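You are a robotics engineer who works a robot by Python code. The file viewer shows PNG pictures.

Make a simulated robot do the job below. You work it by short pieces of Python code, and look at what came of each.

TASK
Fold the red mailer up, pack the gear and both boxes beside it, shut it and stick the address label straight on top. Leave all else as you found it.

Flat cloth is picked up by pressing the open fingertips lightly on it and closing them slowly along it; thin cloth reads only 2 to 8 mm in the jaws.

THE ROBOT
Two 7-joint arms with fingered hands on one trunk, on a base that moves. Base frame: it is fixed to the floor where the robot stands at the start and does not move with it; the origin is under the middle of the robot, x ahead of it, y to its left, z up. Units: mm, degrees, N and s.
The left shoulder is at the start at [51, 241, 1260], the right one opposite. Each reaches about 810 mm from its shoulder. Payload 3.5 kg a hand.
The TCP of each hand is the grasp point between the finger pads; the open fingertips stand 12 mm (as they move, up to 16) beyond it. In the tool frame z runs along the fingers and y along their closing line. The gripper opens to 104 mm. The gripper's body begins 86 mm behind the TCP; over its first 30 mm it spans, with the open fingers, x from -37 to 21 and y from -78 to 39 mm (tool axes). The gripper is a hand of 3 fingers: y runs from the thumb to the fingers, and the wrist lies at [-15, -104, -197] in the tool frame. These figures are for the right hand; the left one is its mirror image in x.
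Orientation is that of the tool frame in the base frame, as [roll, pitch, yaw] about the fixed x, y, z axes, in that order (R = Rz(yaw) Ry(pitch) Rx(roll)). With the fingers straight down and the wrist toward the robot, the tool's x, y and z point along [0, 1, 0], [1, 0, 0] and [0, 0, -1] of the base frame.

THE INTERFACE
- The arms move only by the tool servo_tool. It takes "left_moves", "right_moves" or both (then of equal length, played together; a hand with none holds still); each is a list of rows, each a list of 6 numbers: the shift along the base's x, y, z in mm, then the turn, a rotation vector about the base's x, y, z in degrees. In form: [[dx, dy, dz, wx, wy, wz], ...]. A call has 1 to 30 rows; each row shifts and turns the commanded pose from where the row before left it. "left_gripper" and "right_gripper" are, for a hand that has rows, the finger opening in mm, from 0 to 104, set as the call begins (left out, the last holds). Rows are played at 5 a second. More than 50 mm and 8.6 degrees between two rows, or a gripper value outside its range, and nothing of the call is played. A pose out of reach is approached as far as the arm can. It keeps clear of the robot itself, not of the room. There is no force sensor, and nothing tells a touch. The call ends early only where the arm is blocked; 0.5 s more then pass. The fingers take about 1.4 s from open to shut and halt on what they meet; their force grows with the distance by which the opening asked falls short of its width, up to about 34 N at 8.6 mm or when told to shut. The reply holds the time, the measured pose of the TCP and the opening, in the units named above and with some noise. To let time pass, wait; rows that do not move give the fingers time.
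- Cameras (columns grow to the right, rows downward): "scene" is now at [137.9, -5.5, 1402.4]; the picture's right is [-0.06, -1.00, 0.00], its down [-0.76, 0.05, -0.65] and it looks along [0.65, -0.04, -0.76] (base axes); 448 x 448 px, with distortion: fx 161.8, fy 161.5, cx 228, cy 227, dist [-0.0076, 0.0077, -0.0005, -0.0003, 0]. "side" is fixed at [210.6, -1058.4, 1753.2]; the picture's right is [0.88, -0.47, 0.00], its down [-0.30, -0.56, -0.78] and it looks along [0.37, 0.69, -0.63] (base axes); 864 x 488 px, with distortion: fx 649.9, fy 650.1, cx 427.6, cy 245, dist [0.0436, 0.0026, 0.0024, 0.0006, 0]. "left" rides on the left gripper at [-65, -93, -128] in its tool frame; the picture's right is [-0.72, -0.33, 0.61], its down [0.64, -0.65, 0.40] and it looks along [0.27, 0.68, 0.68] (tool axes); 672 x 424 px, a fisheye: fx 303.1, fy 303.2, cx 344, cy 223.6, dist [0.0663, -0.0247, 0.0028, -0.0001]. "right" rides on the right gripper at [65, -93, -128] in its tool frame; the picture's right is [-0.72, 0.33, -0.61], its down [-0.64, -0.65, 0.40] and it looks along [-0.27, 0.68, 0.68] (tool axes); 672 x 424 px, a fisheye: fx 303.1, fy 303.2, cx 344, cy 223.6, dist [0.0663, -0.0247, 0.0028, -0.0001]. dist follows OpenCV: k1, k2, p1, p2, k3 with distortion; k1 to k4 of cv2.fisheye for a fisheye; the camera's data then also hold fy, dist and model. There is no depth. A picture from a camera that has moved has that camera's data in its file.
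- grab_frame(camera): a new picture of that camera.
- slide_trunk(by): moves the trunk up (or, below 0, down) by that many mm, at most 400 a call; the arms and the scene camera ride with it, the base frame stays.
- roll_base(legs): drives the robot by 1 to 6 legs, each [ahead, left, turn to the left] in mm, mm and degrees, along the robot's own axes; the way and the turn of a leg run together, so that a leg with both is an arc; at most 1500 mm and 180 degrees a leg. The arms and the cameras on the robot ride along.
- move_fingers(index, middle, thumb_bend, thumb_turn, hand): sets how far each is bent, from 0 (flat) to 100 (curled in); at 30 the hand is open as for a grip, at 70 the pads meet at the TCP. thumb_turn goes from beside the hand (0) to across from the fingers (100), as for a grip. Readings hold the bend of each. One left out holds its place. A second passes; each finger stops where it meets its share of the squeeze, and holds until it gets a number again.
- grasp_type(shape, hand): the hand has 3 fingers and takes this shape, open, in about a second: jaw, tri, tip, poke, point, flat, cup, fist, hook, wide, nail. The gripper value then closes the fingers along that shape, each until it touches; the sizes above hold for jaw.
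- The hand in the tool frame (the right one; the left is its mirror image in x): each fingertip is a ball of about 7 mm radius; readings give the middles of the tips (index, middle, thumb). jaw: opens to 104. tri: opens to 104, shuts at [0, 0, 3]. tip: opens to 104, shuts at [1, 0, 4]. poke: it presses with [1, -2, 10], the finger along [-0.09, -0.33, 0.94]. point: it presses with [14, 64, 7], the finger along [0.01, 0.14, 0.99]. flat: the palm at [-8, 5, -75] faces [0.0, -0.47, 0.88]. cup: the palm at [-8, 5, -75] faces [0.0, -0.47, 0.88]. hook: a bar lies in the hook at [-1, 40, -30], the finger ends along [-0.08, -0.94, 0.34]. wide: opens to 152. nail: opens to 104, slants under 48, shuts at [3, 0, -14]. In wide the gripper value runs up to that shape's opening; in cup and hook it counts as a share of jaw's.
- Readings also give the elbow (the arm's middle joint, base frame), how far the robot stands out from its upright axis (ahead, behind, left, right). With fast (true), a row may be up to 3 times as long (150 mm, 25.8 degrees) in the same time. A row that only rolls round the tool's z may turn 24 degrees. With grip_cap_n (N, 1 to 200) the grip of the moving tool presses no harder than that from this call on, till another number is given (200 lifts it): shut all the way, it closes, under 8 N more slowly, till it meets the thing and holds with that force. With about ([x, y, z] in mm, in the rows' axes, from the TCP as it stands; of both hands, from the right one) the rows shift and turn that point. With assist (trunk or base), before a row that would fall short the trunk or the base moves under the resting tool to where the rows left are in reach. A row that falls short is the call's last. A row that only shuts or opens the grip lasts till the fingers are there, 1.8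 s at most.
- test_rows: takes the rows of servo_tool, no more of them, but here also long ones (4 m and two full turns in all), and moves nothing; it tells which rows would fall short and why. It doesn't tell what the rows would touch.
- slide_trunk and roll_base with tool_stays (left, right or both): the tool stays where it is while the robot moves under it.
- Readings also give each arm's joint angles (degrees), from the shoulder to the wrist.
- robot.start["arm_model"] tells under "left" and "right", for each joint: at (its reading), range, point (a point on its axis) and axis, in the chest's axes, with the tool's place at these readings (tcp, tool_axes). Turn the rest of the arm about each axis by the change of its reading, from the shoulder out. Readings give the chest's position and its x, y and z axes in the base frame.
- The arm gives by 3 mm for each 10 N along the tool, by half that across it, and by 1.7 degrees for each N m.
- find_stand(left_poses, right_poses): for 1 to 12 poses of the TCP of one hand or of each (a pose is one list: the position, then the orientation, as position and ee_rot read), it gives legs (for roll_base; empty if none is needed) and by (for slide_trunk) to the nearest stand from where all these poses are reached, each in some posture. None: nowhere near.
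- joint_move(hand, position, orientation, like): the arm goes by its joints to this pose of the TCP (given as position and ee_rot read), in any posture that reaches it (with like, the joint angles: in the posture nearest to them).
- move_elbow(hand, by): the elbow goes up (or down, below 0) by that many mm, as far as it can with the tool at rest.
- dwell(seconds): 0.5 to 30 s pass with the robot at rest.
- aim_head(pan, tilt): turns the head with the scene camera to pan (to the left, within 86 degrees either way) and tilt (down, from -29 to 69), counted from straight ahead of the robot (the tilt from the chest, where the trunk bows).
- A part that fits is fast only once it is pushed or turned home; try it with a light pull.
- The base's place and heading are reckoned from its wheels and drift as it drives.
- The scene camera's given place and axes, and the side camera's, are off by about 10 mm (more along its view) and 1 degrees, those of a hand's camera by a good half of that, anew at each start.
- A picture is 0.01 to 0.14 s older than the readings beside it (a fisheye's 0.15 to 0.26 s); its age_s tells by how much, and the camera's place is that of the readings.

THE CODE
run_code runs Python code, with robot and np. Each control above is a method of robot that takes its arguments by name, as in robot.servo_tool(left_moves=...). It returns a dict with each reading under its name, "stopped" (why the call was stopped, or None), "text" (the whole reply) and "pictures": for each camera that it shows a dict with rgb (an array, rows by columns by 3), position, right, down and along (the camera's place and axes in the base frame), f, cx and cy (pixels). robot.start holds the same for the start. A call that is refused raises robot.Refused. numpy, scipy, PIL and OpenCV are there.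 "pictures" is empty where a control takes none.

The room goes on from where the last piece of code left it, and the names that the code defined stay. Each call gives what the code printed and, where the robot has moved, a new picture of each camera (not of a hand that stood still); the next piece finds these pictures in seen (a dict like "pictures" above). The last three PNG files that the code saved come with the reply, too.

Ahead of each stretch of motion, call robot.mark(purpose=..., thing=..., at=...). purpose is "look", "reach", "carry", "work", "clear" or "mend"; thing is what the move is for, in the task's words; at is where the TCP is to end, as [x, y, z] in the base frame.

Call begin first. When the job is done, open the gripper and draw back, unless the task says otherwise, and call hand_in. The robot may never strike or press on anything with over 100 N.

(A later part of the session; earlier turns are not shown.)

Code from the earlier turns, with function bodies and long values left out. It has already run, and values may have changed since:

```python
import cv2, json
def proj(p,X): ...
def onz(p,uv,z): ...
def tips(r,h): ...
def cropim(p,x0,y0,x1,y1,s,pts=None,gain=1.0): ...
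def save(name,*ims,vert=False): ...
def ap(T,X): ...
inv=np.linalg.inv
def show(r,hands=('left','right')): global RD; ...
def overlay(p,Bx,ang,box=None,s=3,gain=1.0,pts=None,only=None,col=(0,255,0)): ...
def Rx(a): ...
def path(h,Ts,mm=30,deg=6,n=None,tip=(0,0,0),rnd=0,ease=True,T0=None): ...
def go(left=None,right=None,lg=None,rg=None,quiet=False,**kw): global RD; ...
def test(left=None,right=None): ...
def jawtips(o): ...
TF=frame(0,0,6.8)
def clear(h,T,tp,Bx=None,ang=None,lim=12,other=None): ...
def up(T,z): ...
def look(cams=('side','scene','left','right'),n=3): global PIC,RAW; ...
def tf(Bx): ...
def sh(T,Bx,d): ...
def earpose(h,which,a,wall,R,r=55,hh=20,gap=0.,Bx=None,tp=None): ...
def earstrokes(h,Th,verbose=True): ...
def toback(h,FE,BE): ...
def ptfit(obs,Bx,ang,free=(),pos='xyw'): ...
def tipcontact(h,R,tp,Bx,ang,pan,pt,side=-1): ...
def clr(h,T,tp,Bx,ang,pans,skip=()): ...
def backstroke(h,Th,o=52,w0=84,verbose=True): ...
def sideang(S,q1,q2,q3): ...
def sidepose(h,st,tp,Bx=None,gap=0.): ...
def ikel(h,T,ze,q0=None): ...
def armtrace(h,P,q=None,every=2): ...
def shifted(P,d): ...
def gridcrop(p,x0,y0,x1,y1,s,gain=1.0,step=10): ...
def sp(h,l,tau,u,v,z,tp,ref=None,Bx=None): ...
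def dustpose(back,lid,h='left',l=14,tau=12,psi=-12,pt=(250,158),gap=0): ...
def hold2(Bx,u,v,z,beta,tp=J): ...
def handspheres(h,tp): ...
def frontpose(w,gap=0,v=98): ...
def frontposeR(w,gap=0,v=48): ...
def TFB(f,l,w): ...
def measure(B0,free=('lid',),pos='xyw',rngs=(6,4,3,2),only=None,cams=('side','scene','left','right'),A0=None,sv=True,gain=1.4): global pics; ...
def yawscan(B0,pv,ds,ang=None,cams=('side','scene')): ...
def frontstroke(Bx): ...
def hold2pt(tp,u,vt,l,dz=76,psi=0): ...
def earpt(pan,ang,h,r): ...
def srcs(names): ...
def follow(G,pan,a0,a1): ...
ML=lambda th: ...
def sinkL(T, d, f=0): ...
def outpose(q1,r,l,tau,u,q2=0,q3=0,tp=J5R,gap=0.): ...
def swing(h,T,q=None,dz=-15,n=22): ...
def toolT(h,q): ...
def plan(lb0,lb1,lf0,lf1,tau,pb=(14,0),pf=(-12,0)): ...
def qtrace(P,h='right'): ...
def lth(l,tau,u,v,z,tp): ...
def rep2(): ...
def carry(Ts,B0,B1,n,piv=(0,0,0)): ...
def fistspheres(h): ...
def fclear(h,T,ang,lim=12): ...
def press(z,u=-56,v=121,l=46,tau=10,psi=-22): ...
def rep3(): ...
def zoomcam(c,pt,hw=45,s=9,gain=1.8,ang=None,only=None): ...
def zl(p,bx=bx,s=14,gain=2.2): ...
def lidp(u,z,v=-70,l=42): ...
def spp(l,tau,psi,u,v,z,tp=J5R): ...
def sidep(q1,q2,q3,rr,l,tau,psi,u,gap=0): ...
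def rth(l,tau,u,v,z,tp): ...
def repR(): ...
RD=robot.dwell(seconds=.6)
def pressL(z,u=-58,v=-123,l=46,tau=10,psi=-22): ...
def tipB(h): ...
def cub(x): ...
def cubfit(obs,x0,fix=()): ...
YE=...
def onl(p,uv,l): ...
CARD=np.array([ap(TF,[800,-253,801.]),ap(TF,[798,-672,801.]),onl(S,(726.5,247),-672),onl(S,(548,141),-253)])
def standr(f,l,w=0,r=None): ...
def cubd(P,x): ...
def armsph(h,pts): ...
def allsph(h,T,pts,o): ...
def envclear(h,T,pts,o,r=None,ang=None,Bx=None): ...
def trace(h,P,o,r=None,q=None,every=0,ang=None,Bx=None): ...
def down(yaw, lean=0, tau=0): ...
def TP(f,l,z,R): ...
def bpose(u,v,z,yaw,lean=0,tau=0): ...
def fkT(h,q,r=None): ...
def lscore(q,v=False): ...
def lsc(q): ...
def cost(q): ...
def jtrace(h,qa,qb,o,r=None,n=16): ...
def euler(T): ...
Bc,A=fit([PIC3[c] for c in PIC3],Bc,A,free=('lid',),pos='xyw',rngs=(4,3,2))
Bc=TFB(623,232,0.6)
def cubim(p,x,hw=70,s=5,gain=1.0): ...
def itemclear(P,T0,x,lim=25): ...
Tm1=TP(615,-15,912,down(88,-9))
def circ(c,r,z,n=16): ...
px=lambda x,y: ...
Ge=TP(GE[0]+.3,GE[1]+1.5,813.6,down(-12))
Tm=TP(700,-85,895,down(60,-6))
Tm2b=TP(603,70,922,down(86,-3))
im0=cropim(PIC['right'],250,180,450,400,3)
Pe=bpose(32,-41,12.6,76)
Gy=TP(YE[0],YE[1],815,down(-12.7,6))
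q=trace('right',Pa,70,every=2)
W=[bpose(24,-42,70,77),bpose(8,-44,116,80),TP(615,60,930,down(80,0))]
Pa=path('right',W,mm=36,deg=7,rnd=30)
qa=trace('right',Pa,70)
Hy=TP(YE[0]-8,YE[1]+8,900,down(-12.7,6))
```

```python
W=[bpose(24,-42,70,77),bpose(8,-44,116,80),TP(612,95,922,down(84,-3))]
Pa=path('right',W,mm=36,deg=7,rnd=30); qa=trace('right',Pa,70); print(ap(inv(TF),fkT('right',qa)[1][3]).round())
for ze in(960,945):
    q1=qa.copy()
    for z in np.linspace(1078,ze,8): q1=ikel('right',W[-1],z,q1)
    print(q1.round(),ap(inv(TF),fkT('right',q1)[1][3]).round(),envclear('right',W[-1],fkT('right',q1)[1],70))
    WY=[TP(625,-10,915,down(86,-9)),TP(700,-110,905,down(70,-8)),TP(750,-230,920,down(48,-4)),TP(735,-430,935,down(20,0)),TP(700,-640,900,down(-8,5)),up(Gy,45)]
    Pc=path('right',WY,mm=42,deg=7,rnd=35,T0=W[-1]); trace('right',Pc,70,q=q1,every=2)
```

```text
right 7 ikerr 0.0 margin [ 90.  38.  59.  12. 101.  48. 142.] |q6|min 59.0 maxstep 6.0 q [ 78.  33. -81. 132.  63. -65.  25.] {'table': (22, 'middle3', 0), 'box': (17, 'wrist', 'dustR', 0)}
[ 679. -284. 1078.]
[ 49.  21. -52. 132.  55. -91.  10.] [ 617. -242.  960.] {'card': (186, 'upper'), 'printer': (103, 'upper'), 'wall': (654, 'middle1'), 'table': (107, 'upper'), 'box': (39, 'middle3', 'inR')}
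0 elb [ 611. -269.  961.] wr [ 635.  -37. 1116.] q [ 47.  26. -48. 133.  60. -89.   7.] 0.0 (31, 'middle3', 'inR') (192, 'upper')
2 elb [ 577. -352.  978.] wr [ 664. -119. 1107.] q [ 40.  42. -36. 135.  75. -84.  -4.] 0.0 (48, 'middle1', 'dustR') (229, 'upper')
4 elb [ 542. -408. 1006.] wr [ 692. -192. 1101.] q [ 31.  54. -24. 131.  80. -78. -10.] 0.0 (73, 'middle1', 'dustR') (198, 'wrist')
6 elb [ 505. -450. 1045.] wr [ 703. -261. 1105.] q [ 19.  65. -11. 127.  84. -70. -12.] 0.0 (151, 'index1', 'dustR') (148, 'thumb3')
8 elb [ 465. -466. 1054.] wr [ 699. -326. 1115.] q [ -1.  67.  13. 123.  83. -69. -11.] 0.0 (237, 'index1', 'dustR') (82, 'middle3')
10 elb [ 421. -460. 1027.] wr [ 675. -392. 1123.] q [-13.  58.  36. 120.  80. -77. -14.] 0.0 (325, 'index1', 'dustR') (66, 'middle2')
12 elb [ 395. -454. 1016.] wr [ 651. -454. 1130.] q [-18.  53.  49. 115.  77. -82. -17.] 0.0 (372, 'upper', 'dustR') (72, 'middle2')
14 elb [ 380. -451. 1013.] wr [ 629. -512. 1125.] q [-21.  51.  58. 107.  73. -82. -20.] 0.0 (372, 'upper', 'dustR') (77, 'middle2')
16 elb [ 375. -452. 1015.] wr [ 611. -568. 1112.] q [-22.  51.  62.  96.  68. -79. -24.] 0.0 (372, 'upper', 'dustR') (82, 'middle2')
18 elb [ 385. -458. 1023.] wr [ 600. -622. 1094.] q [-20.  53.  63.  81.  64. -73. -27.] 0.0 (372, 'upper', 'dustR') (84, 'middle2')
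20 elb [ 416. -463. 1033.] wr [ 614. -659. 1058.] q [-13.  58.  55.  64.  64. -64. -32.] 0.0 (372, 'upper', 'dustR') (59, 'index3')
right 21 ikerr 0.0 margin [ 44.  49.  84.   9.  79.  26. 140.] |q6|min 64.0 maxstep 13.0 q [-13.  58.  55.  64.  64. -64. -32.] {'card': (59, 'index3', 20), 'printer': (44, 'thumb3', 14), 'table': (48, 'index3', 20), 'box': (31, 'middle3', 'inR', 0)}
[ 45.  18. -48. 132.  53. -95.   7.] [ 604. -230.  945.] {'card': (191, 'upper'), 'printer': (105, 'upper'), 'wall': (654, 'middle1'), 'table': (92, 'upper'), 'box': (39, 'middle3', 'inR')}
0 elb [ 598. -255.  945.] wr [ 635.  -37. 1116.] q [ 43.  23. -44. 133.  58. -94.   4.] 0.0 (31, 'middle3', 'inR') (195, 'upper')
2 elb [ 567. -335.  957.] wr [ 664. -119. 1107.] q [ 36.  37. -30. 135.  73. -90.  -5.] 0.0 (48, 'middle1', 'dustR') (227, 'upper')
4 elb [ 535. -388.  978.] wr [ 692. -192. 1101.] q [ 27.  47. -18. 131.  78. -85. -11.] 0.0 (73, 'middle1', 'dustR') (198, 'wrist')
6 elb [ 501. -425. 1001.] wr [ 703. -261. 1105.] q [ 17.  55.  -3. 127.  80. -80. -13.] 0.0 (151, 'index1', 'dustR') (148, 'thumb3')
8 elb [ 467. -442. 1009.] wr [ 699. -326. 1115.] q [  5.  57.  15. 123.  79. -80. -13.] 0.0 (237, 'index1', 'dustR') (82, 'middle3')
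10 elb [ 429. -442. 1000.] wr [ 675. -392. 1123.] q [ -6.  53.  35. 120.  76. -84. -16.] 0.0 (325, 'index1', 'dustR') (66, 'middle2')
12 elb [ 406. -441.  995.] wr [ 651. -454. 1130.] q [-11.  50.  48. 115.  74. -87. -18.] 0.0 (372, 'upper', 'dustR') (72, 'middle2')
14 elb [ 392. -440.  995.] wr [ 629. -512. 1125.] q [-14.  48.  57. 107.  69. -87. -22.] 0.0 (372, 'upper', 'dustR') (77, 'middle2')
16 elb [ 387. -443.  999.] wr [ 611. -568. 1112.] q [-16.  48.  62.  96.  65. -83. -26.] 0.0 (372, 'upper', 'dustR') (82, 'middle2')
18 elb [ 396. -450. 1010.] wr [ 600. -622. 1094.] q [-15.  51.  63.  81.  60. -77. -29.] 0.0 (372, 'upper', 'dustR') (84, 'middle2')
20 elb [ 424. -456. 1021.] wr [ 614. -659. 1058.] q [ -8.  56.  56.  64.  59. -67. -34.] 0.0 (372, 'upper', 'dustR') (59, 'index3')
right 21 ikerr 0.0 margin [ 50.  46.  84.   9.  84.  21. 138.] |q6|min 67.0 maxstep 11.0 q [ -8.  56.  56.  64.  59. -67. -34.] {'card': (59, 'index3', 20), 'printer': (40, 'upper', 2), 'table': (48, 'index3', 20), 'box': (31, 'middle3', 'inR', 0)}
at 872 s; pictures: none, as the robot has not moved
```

```python
r=go(right=Pa)
robot.mark(purpose='reach',thing='yellow box',at=[float(x) for x in Gy[:3,3]])
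r=robot.move_elbow(hand='right',by=float(953-RD['right_elbow'][2])); show(r,('right',))
Pc=path('right',WY,mm=40,deg=6.5,rnd=35); trace('right',Pc,90,every=4); test(right=Pc)
```

```text
t 873.9 stopped None base [281.3, 64.3, 17.5] chest [333.1, 79.9, 1172.7]
  right [594.1, 166.1, 924.2] [-180.0, -2.8, -179.4] open 65.8 jaw bend [45.0, 44.0, 45.0, 99.0] q [78.2, 33.0, -80.3, 132.2, 62.8, -65.2, 25.9] elb [707.1, -199.6, 1081.1]
  err left [ 0.1 -0.2  0. ] [0. 0. 0.]
  err right [-2.3 -0.7  2.2] [ 0.  -0.2 -0.2]
t 875.4 stopped None base [281.3, 64.3, 17.5] chest [333.4, 79.9, 1172.5]
  right [594.6, 166.4, 923.8] [179.9, -2.9, -179.2] open 65.8 jaw bend [45.0, 44.0, 45.0, 99.0] q [48.2, 20.4, -50.3, 132.0, 54.9, -92.2, 9.3] elb [637.3, -164.9, 956.8]
0 elb [ 608. -263.  956.] wr [ 634.  -34. 1116.] q [ 46.  25. -47. 133.  59. -91.   7.] 0.0 (32, 'middle3', 'topR') (192, 'upper')
4 elb [ 546. -394.  993.] wr [ 687. -178. 1102.] q [ 32.  50. -25. 132.  79. -81.  -9.] 0.0 (57, 'middle1', 'dustR') (207, 'wrist')
8 elb [ 481. -458. 1044.] wr [ 702. -300. 1111.] q [  8.  65.   4. 125.  83. -71. -11.] 0.0 (200, 'index2', 'dustR') (113, 'middle3')
12 elb [ 410. -453. 1015.] wr [ 664. -418. 1126.] q [-14.  55.  42. 118.  78. -81. -16.] 0.0 (361, 'index1', 'dustR') (62, 'middle3')
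16 elb [ 381. -448. 1008.] wr [ 624. -526. 1122.] q [-19.  50.  59. 104.  71. -83. -22.] 0.0 (372, 'upper', 'dustR') (71, 'middle3')
20 elb [ 390. -456. 1021.] wr [ 601. -626. 1091.] q [-19.  53.  63.  80.  63. -73. -27.] 0.0 (372, 'upper', 'dustR') (74, 'index3')
22 elb [ 418. -461. 1030.] wr [ 614. -659. 1058.] q [-12.  57.  55.  64.  62. -65. -32.] 0.0 (372, 'upper', 'dustR') (52, 'index3')
right 23 ikerr 0.0 margin [ 46.  48.  83.   9.  81.  24. 140.] |q6|min 65.0 maxstep 11.0 q [-12.  57.  55.  64.  62. -65. -32.] {'card': (52, 'index3', 22), 'printer': (44, 'thumb3', 16), 'table': (48, 'index3', 22), 'box': (32, 'middle3', 'topR', 0)}
right every row is in reach
right fingertips at the last pose, as now bent (base frame): [[830.0, -596.0, 856.0], [828.0, -614.0, 857.0], [749.0, -594.0, 857.0]]
at 875 s; pictures: scene, right, side
```

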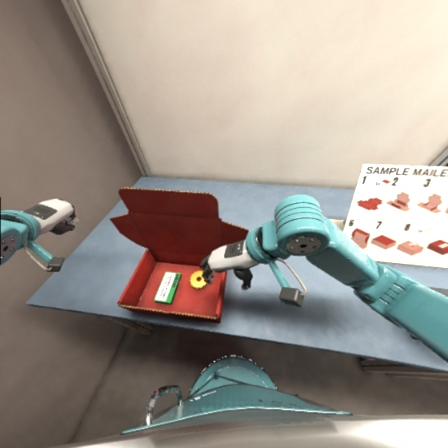

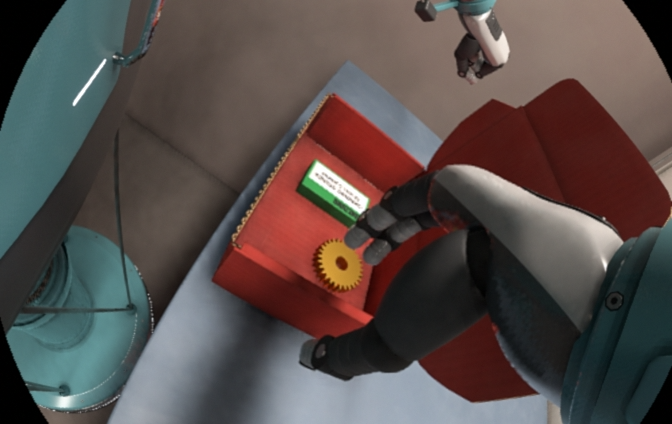

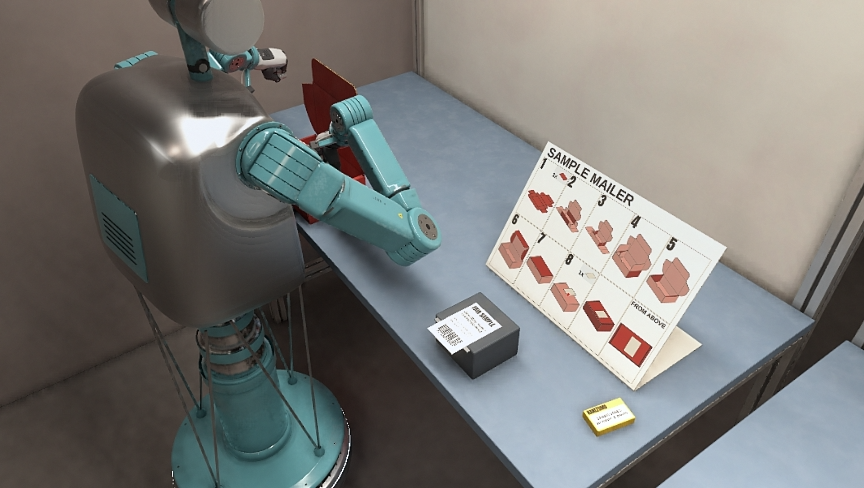

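```python
r=go(right=Pc[:13],rg=90); print(ap(inv(TF),np.array(RD['right_elbow'])).round())
look(('right','scene','side'),n=4); PICL1=dict(PIC); RDL1=RD
q=trace('right',Pc[13:],90)
if RD['right_joint angles'][1]<75 and RD['right_joint angles'][2]>20:
    r=go(right=Pc[13:])
    look(('right','scene','side'),n=4); PICL2=dict(PIC)
    save('b.png',cubim(PIC['right'],YE,80,5.5),cropim(PICL1['right'],0,0,672,424,1.5))
```

```text
t 878.4 stopped None base [281.3, 64.3, 17.5] chest [333.2, 80.0, 1172.8]
  right [774.5, -258.1, 927.3] [180.0, -1.7, 128.5] open 89.9 jaw bend [36.0, 36.0, 35.0, 98.0] q [-20.2, 57.1, 44.4, 118.5, 80.4, -76.6, -15.6] elb [451.9, -409.0, 1029.6]
  err left [ 0.1 -0.1 -0.1] [0. 0. 0.]
  err right [-2.5 -2.8 -1.4] [ 0.2 -0.2 -0.1]
[ 400. -460. 1030.]
right 10 ikerr 0.0 margin [ 41.  74.  83.  28.  85.  36. 141.] |q6|min 62.0 maxstep 10.0 q [-16.  59.  54.  64.  66. -62. -31.] {'card': (52, 'index3', 9), 'printer': (44, 'thumb3', 3), 'table': (48, 'index3', 9)}
t 880.9 stopped None base [281.3, 64.3, 17.5] chest [332.5, 79.9, 1173.1]
  right [791.2, -597.5, 860.5] [179.8, 5.9, 84.1] open 89.9 jaw bend [36.0, 36.0, 35.0, 98.0] q [-15.9, 58.4, 54.3, 64.0, 65.8, -62.2, -30.8] elb [464.2, -412.6, 1037.5]
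  err left [ 0.  -0.2 -0.1] [0. 0. 0.]
  err right [0.  0.3 0.5] [ 0.1 -0.2  0. ]
at 881 s; pictures: scene, right, side, b.png
```

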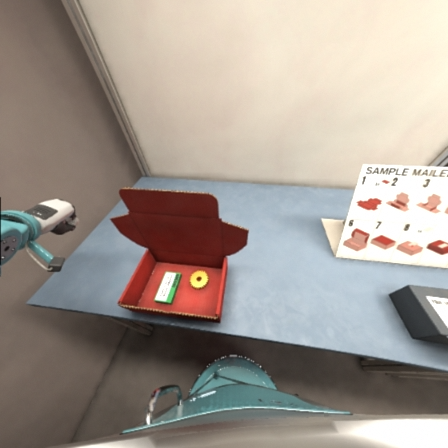

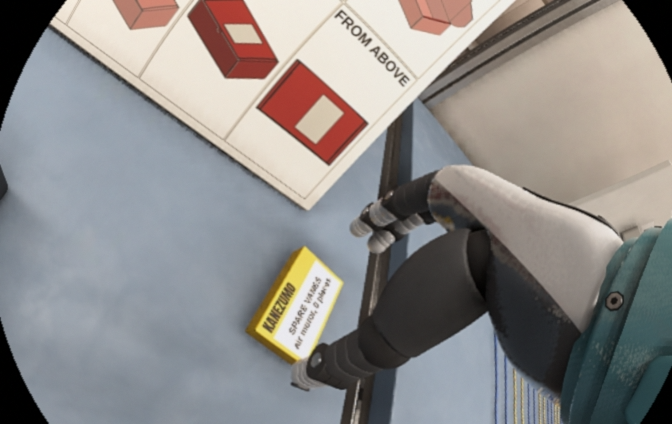

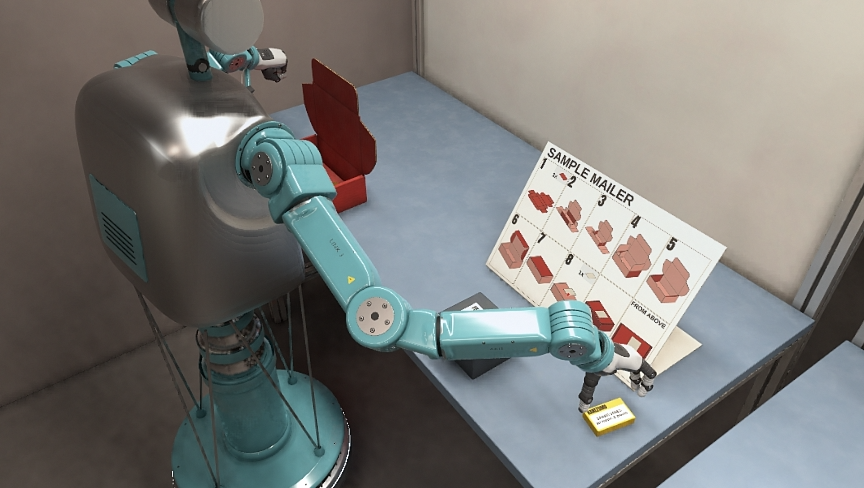

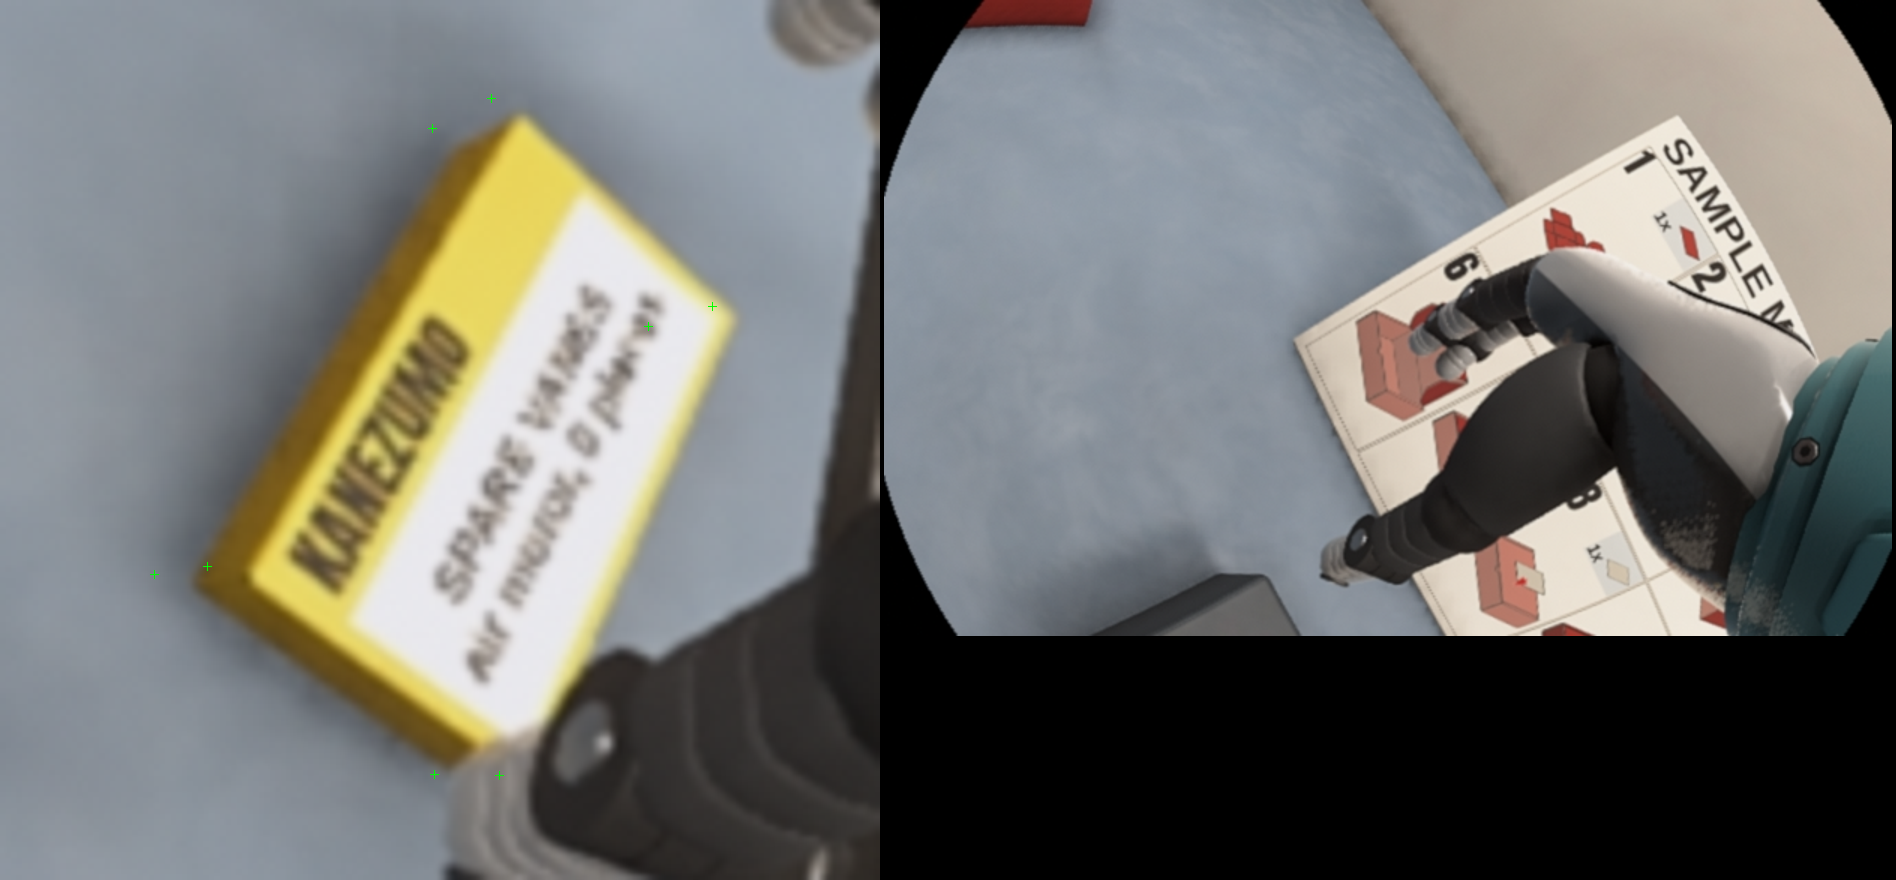

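```python
RC=PIC['right']; c=proj(RC,cub(YE)).mean(0); x0,y0=int(c[0]-80),int(c[1]-80); px=lambda x,y:(x0+x/5.5-.5,y0+y/5.5-.5)
oR=[(RC,0,px(250,578)),(RC,4,px(192,585)),(RC,1,px(522,113)),(RC,5,px(455,150)),(RC,2,px(740,320)),(RC,7,px(452,772))]
y1=cubfit(oR,YE,fix=(3,4,5)); y2=cubfit(oR,YE)
print(ap(inv(TF),onz(RC,np.array([[307.5,210.]]),801)).round(1))
def rectify(p,o,e1,e2,w,h,s):
    a,b=np.meshgrid(np.arange(0,w,1/s),np.arange(0,h,1/s)); P=o+a.ravel()[:,None]*e1+b.ravel()[:,None]*e2; uv=proj(p,P).reshape(*a.shape,2).astype(np.float32)
    return cv2.remap(np.array(p['rgb']),uv[...,0],uv[...,1],cv2.INTER_CUBIC)
e1=(CARD[1]-CARD[0]); e1/=np.linalg.norm(e1); e2=CARD[0]-CARD[3]; e2/=np.linalg.norm(e2)
save('b.png',rectify(RC,CARD[1]-e1*250-e2*170,e1,e2,270,180,6))
```

```text
[ 715.3 -692.   -13.1   74.7   45.    14.2] [1.2 0.6 0.2 1.8 0.6 2.6]
[ 714.7 -691.   -12.9   73.1   43.6   16.5] [0.7 0.7 0.7 0.1 0.9 0.9]
[[ 799.  -679.3  801. ]]
at 881 s; pictures: b.png
```

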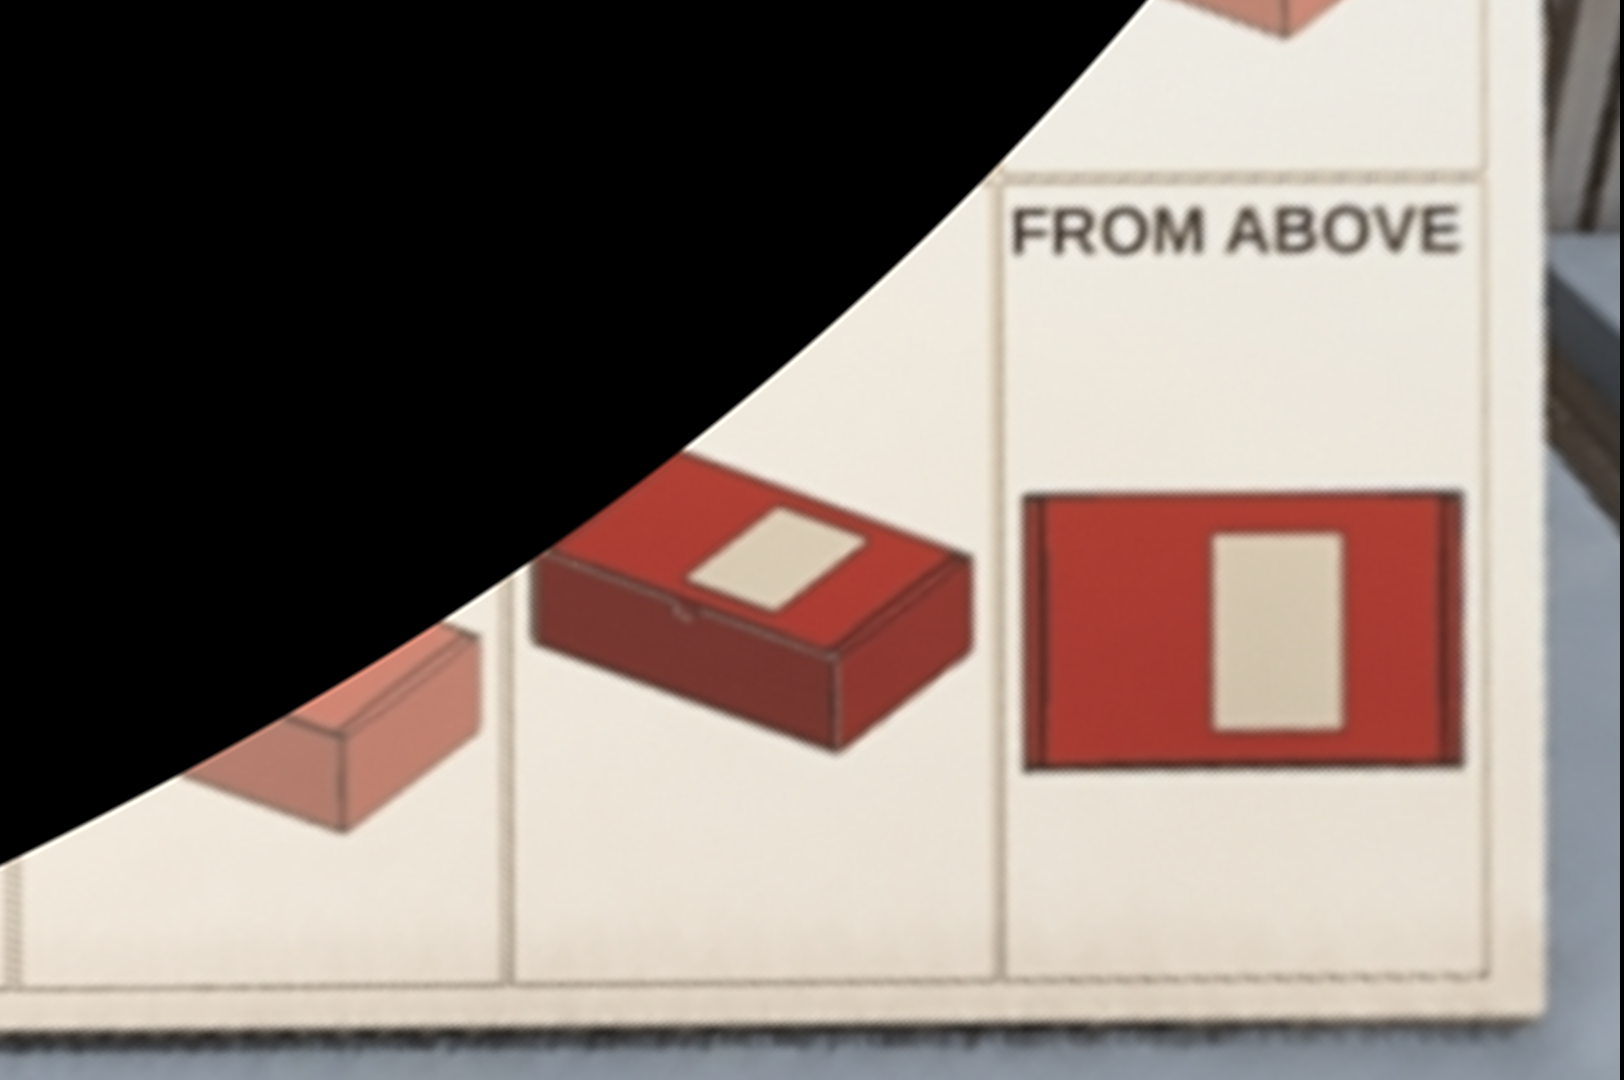

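```python
YE=np.array([715.1,-691.6,-13,74.5,44.5,14.8]); Gy=TP(YE[0]+.3,YE[1]+1.3,814.6,down(-13,5))
r=go(right=path('right',[Gy],mm=14)); print(ap(inv(TF),tips(RD,'right')).round(1))
look(('right',),n=2); im0=cubim(PIC['right'],YE,100,3.5)
r=go(right=[Gy],rg=55,grip_cap_n=16); print(ap(inv(TF),tips(RD,'right')).round(1))
look(('right',),n=2); save('b.png',im0,cubim(PIC['right'],YE,100,3.5))
Py=bpose(-30,-42,13.2,90,5)
WB=[up(Gy,45),TP(695,-640,905,down(-8,5)),TP(725,-430,945,down(20,0)),TP(745,-230,922,down(48,-4)),TP(690,-110,910,down(70,-8)),TP(615,-10,918,down(86,-9)),TP(600,100,924,down(90,-3)),bpose(-28,-42,110,90,4),up(Py,18)]
Pb=path('right',WB,mm=36,deg=6,rnd=30); q=trace('right',Pb,74,every=3); print(itemclear(Pb,Gy,YE),clear('right',Py,jawtips(84),Bc,A,lim=22))
```

```text
t 882.2 stopped None base [281.3, 64.3, 17.5] chest [332.6, 79.8, 1173.0]
  right [790.7, -599.1, 816.9] [-179.8, 5.2, 83.7] open 89.9 jaw bend [36.0, 36.0, 35.0, 98.0] q [-10.2, 57.3, 47.6, 56.0, 67.2, -57.2, -35.9] elb [473.4, -404.6, 1028.6]
  err left [ 0.2 -0.2  0. ] [0. 0. 0.]
  err right [-1.4  1.6  2.3] [-0.2  0.2 -0.1]
[[ 766.2 -694.6  813.1]
 [ 762.2 -712.7  813.6]
 [ 662.6 -676.2  814.3]]
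t 883.5 stopped None base [281.3, 64.3, 17.5] chest [332.6, 79.8, 1173.0]
  right [790.7, -599.1, 817.2] [-179.8, 5.3, 83.7] open 70.7 jaw bend [44.0, 43.0, 43.0, 99.0] q [-10.2, 57.3, 47.7, 56.1, 67.1, -57.2, -35.9] elb [473.4, -404.6, 1028.6]
  err left [ 0.1 -0.2  0. ] [0. 0. 0.]
  err right [-1.4  1.6  2.6] [-0.3  0.2 -0.1]
[[ 755.3 -692.   812.9]
 [ 752.7 -709.1  813. ]
 [ 672.4 -678.4  814. ]]
0 elb [ 421. -462. 1032.] wr [ 614. -665. 1033.] q [-12.  58.  50.  58.  67. -60. -34.] 0.0 (372, 'upper', 'dustR') (47, 'index3')
3 elb [ 375. -458. 1025.] wr [ 594. -613. 1105.] q [-23.  52.  65.  85.  66. -75. -26.] 0.0 (372, 'upper', 'dustR') (93, 'middle2')
6 elb [ 368. -453. 1018.] wr [ 610. -543. 1126.] q [-24.  50.  63. 102.  72. -81. -22.] 0.0 (372, 'upper', 'dustR') (90, 'middle2')
9 elb [ 381. -456. 1022.] wr [ 635. -472. 1140.] q [-22.  53.  56. 114.  78. -82. -17.] 0.0 (372, 'upper', 'dustR') (86, 'middle2')
12 elb [ 412. -464. 1035.] wr [ 666. -395. 1129.] q [-17.  59.  40. 122.  81. -76. -13.] 0.0 (328, 'index1', 'dustR') (75, 'middle2')
15 elb [ 469. -466. 1056.] wr [ 695. -313. 1116.] q [  1.  67.  10. 125.  84. -69. -11.] 0.0 (218, 'index1', 'dustR') (100, 'middle3')
18 elb [ 516. -426. 1012.] wr [ 693. -230. 1105.] q [ 23.  57. -13. 130.  81. -77. -11.] 0.0 (114, 'index1', 'dustR') (179, 'thumb3')
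21 elb [ 559. -364.  974.] wr [ 663. -142. 1109.] q [ 34.  43. -29. 136.  76. -86.  -5.] 0.0 (52, 'middle1', 'dustR') (238, 'fore')
24 elb [ 603. -262.  952.] wr [ 634.  -38. 1117.] q [ 45.  24. -45. 134.  62. -92.   3.] 0.0 (32, 'middle3', 'topR') (195, 'upper')
27 elb [ 615. -165.  955.] wr [ 604.   67. 1112.] q [ 51.   7. -59. 122.  45. -91.   5.] 0.0 (29, 'thumb3', 'inR') (201, 'upper')
30 elb [ 589. -176.  931.] wr [ 592.   85. 1032.] q [ 45.   8. -68. 114.  35. -79.   0.] 0.0 (18, 'thumb2', 'inR') (208, 'upper')
right 31 ikerr 0.0 margin [ 42.  29.  79.   7.  80.  22. 138.] |q6|min 60.0 maxstep 11.0 q [ 45.   8. -68. 114.  35. -79.   0.] {'card': (47, 'index3', 0), 'printer': (45, 'upper', 22), 'table': (22, 'index3', 30), 'box': (18, 'thumb2', 'inR', 29)}
{'card': (47, 0), 'printer': (45, 6), 'floor': (18, 30)} {'table': (4, 'index3'), 'floor': (2, 'index3'), 'efR': (19, 'thumb2'), 'topR': (22, 'thumb1'), 'inR': (15, 'thumb2')}
at 883 s; pictures: scene, right, side, b.png
```

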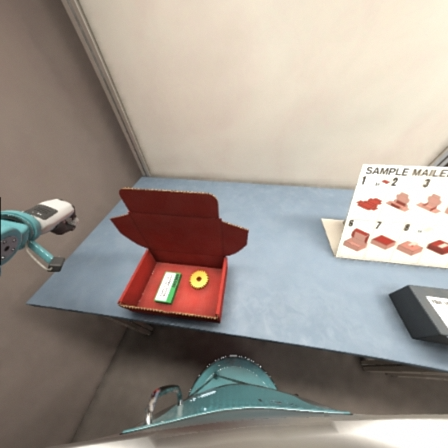

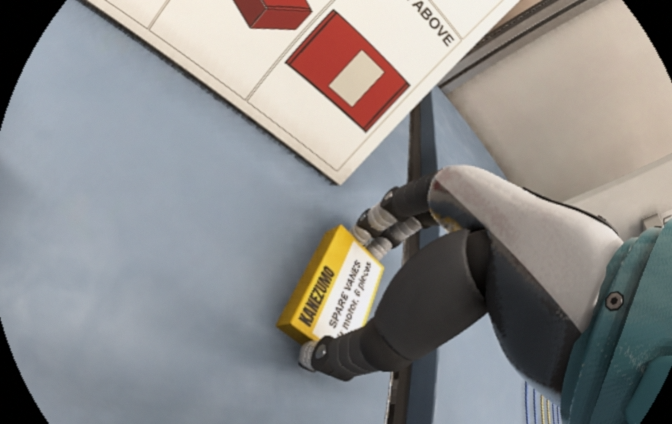

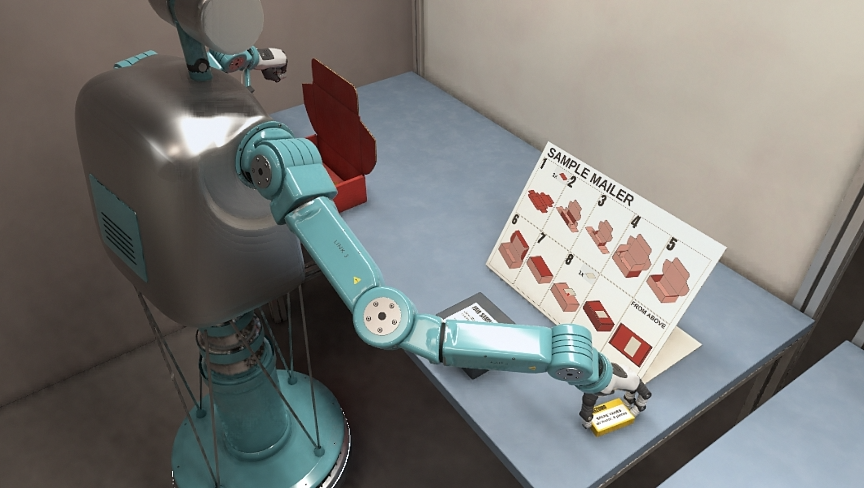

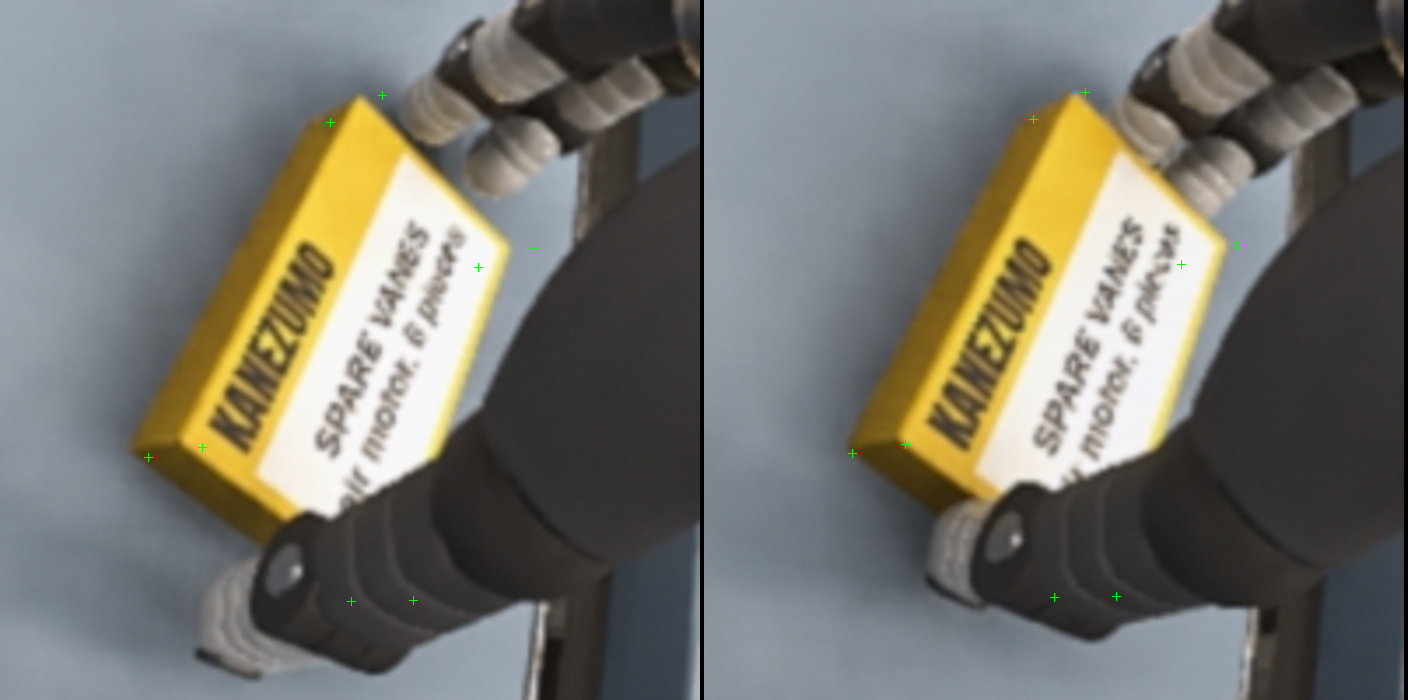

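```python
robot.mark(purpose='carry',thing='yellow box',at=[float(x) for x in Py[:3,3]])
r=go(right=path('right',[up(Gy,25)],mm=12))
look(('right','side'),n=2); save('b.png',cropim(PIC['right'],250,190,430,390,4),cropim(PIC['side'],560,350,680,450,8))
```

```text
t 884.8 stopped None base [281.3, 64.3, 17.5] chest [332.6, 79.8, 1173.0]
  right [791.5, -600.4, 840.5] [-179.8, 5.3, 83.7] open 70.3 jaw bend [44.0, 44.0, 43.0, 99.0] q [-12.5, 58.5, 50.7, 58.8, 66.8, -60.0, -33.7] elb [470.4, -411.0, 1035.2]
  err left [ 0.2 -0.2 -0.1] [0. 0. 0.]
  err right [-0.6  0.3  0.9] [-0.3  0.2 -0.1]
at 885 s; pictures: scene, right, side, b.png
```

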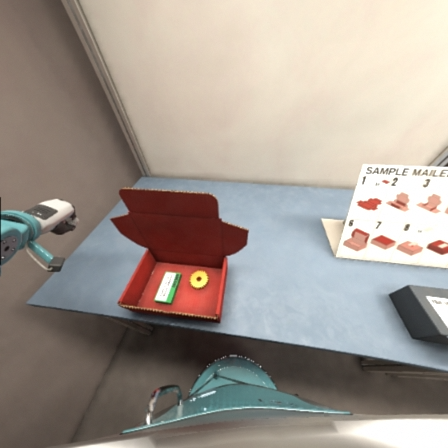

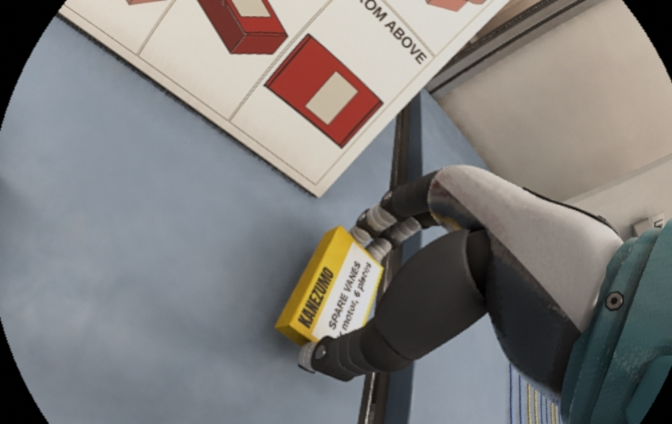

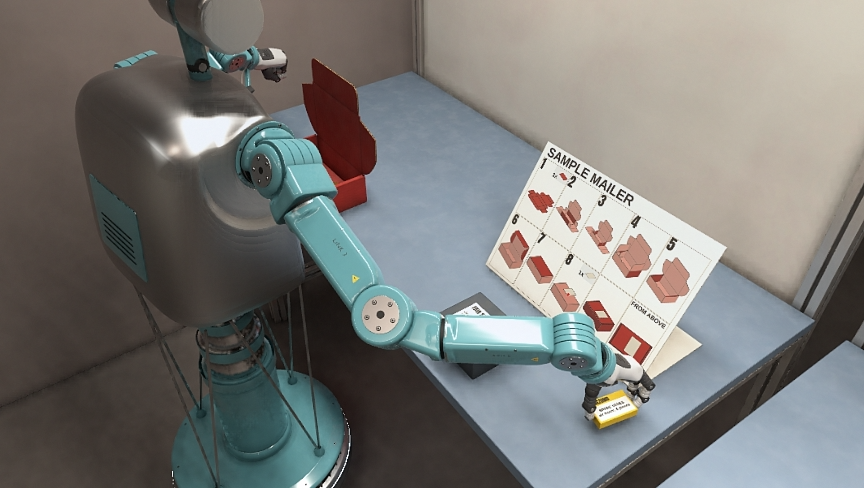

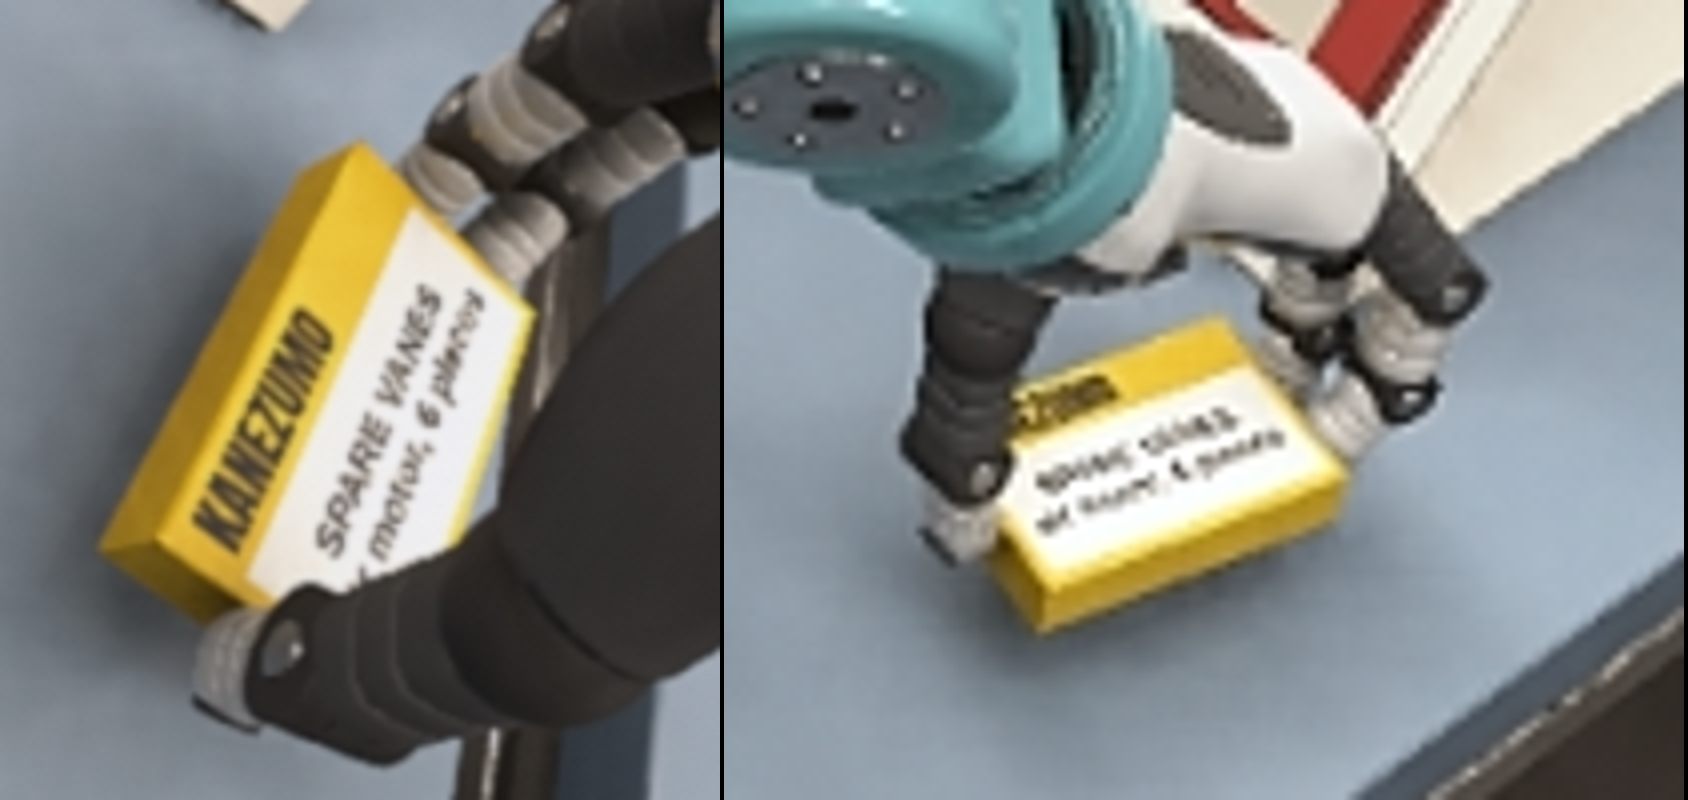

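```python
WB[0]=up(Gy,50); Py=bpose(-27,-42,15,90,5); WB[-1]=up(Py,16)
Pb=path('right',WB,mm=36,deg=6,rnd=30); print(len(Pb)); q=trace('right',Pb,74)
r=go(right=Pb); print(tipB('right'))
look(('right','scene'),n=2); save('b.png',cropim(PIC['right'],100,60,480,424,2.2),overlay(PIC['scene'],Bc,A,s=4.5,only=['floor']))
```

```text
30
right 30 ikerr 0.0 margin [ 42.  29.  80.   7.  80.  22. 140.] |q6|min 63.0 maxstep 12.0 q [ 45.   8. -67. 114.  35. -79.  -0.] {'card': (58, 'index3', 0), 'printer': (45, 'upper', 21), 'table': (22, 'index3', 29), 'box': (18, 'thumb2', 'inR', 28)}
t 891.1 stopped None base [281.3, 64.3, 17.5] chest [332.6, 80.0, 1172.3]
  right [570.3, 258.4, 835.2] [179.7, 4.7, -172.7] open 67.5 jaw bend [44.0, 44.0, 44.0, 99.0] q [48.3, 10.1, -70.2, 114.5, 37.1, -76.6, 3.2] elb [619.8, -106.9, 939.2]
  err left [ 0.2 -0.2  0. ] [0. 0. 0.]
  err right [ 0.5 -0.6  1. ] [ 0.3  0.3 -0.1]
[[-32.3  -1.7  28.2]
 [-16.3  -1.   29.8]
 [-26.4 -83.9  28.2]]
at 891 s; pictures: scene, right, side, b.png
```

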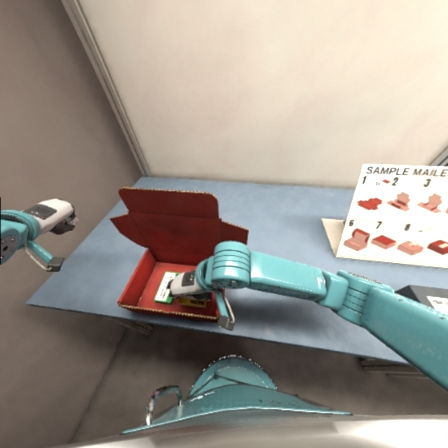

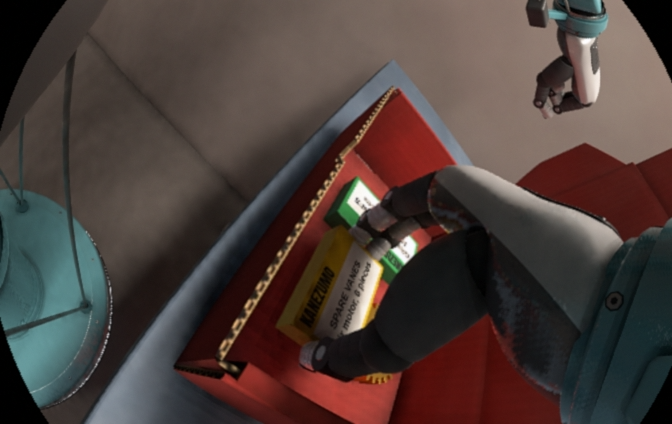

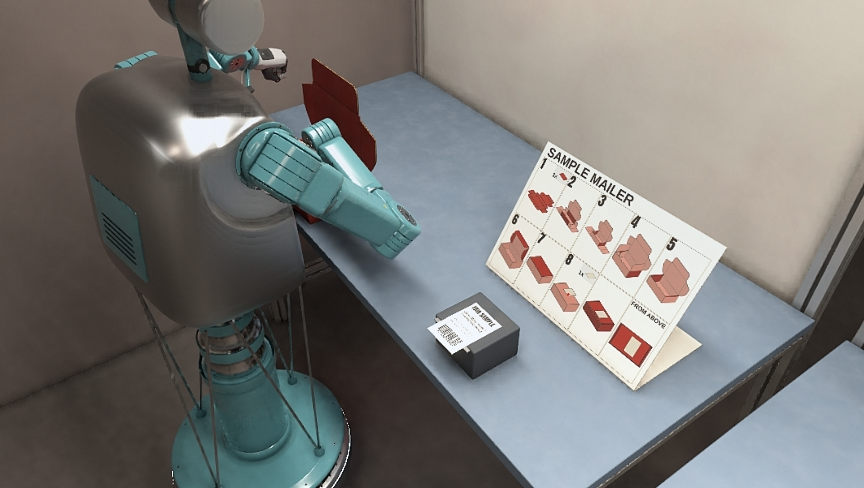

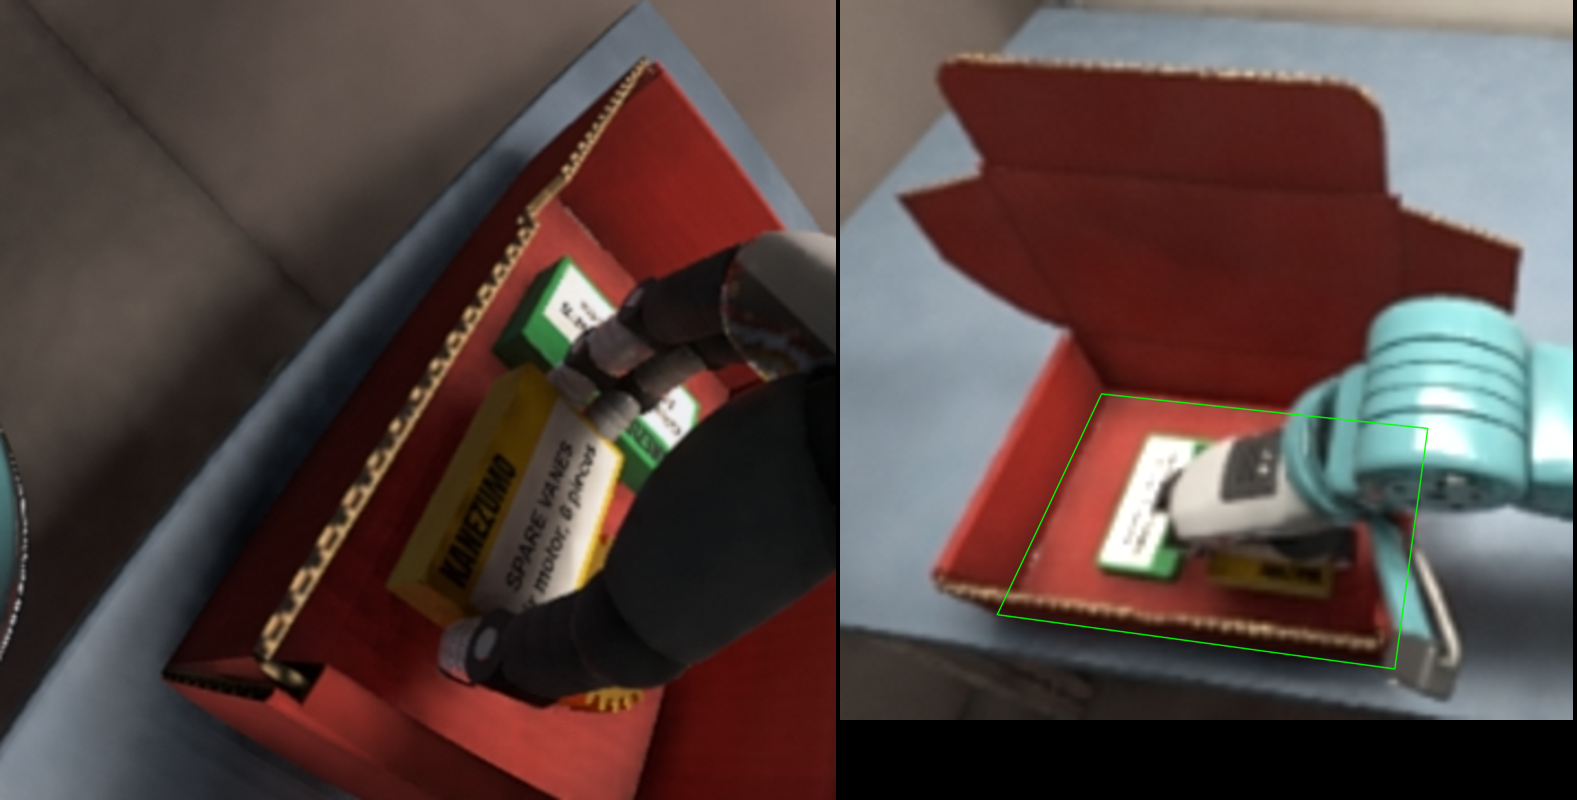

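```python
Py=bpose(-28.5,-42,14.3,90,5)
r=go(right=path('right',[Py],mm=9)); print(tipB('right'))
robot.mark(purpose='clear',thing='yellow box',at=[float(x) for x in up(Py,95)[:3,3]])
r=go(right=[Py],rg=84); print(tipB('right'))
r=go(right=path('right',[sh(Py,Bc,(0,1,98))],mm=30))
look(('right','scene','side'),n=4); save('b.png',cropim(PIC['right'],100,60,480,424,2.2),overlay(PIC['scene'],Bc,A,s=4.5,only=['floor']))
```

```text
t 892.0 stopped None base [281.3, 64.3, 17.5] chest [332.6, 79.9, 1172.3]
  right [567.2, 257.7, 820.3] [179.8, 5.1, -172.7] open 67.8 jaw bend [44.0, 44.0, 44.0, 99.0] q [46.7, 10.4, -71.6, 113.2, 34.9, -74.2, 2.6] elb [612.4, -110.0, 938.2]
  err left [ 0.1 -0.2  0. ] [0. 0. 0.]
  err right [-1.1 -1.1  2.8] [ 0.2 -0.1 -0.1]
[[-35.4  -2.   13.2]
 [-19.4  -1.3  14.9]
 [-29.6 -84.3  13.4]]
t 893.3 stopped None base [281.3, 64.3, 17.5] chest [332.6, 80.0, 1172.3]
  right [567.3, 257.8, 820.1] [179.8, 5.1, -172.7] open 83.3 jaw bend [38.0, 38.0, 38.0, 98.0] q [46.7, 10.4, -71.6, 113.2, 34.9, -74.2, 2.5] elb [612.4, -110.0, 938.2]
  err left [ 0.1 -0.2  0. ] [0. 0. 0.]
  err right [-1.  -1.   2.6] [ 0.2 -0.1 -0.1]
[[-35.9   5.9  12.2]
 [-18.7   4.9  13.5]
 [-29.4 -93.   13.3]]
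t 894.7 stopped None base [281.3, 64.3, 17.5] chest [332.6, 80.0, 1172.3]
  right [566.2, 259.5, 916.0] [179.8, 5.1, -172.7] open 82.4 jaw bend [38.0, 38.0, 38.0, 98.0] q [55.6, 5.2, -64.6, 120.3, 43.3, -88.8, 8.6] elb [641.9, -74.6, 971.5]
  err left [ 0.2 -0.2 -0.1] [0. 0. 0.]
  err right [-2.  -0.3  0.5] [ 0.2 -0.1 -0.1]
at 895 s; pictures: scene, right, side, b.png
```

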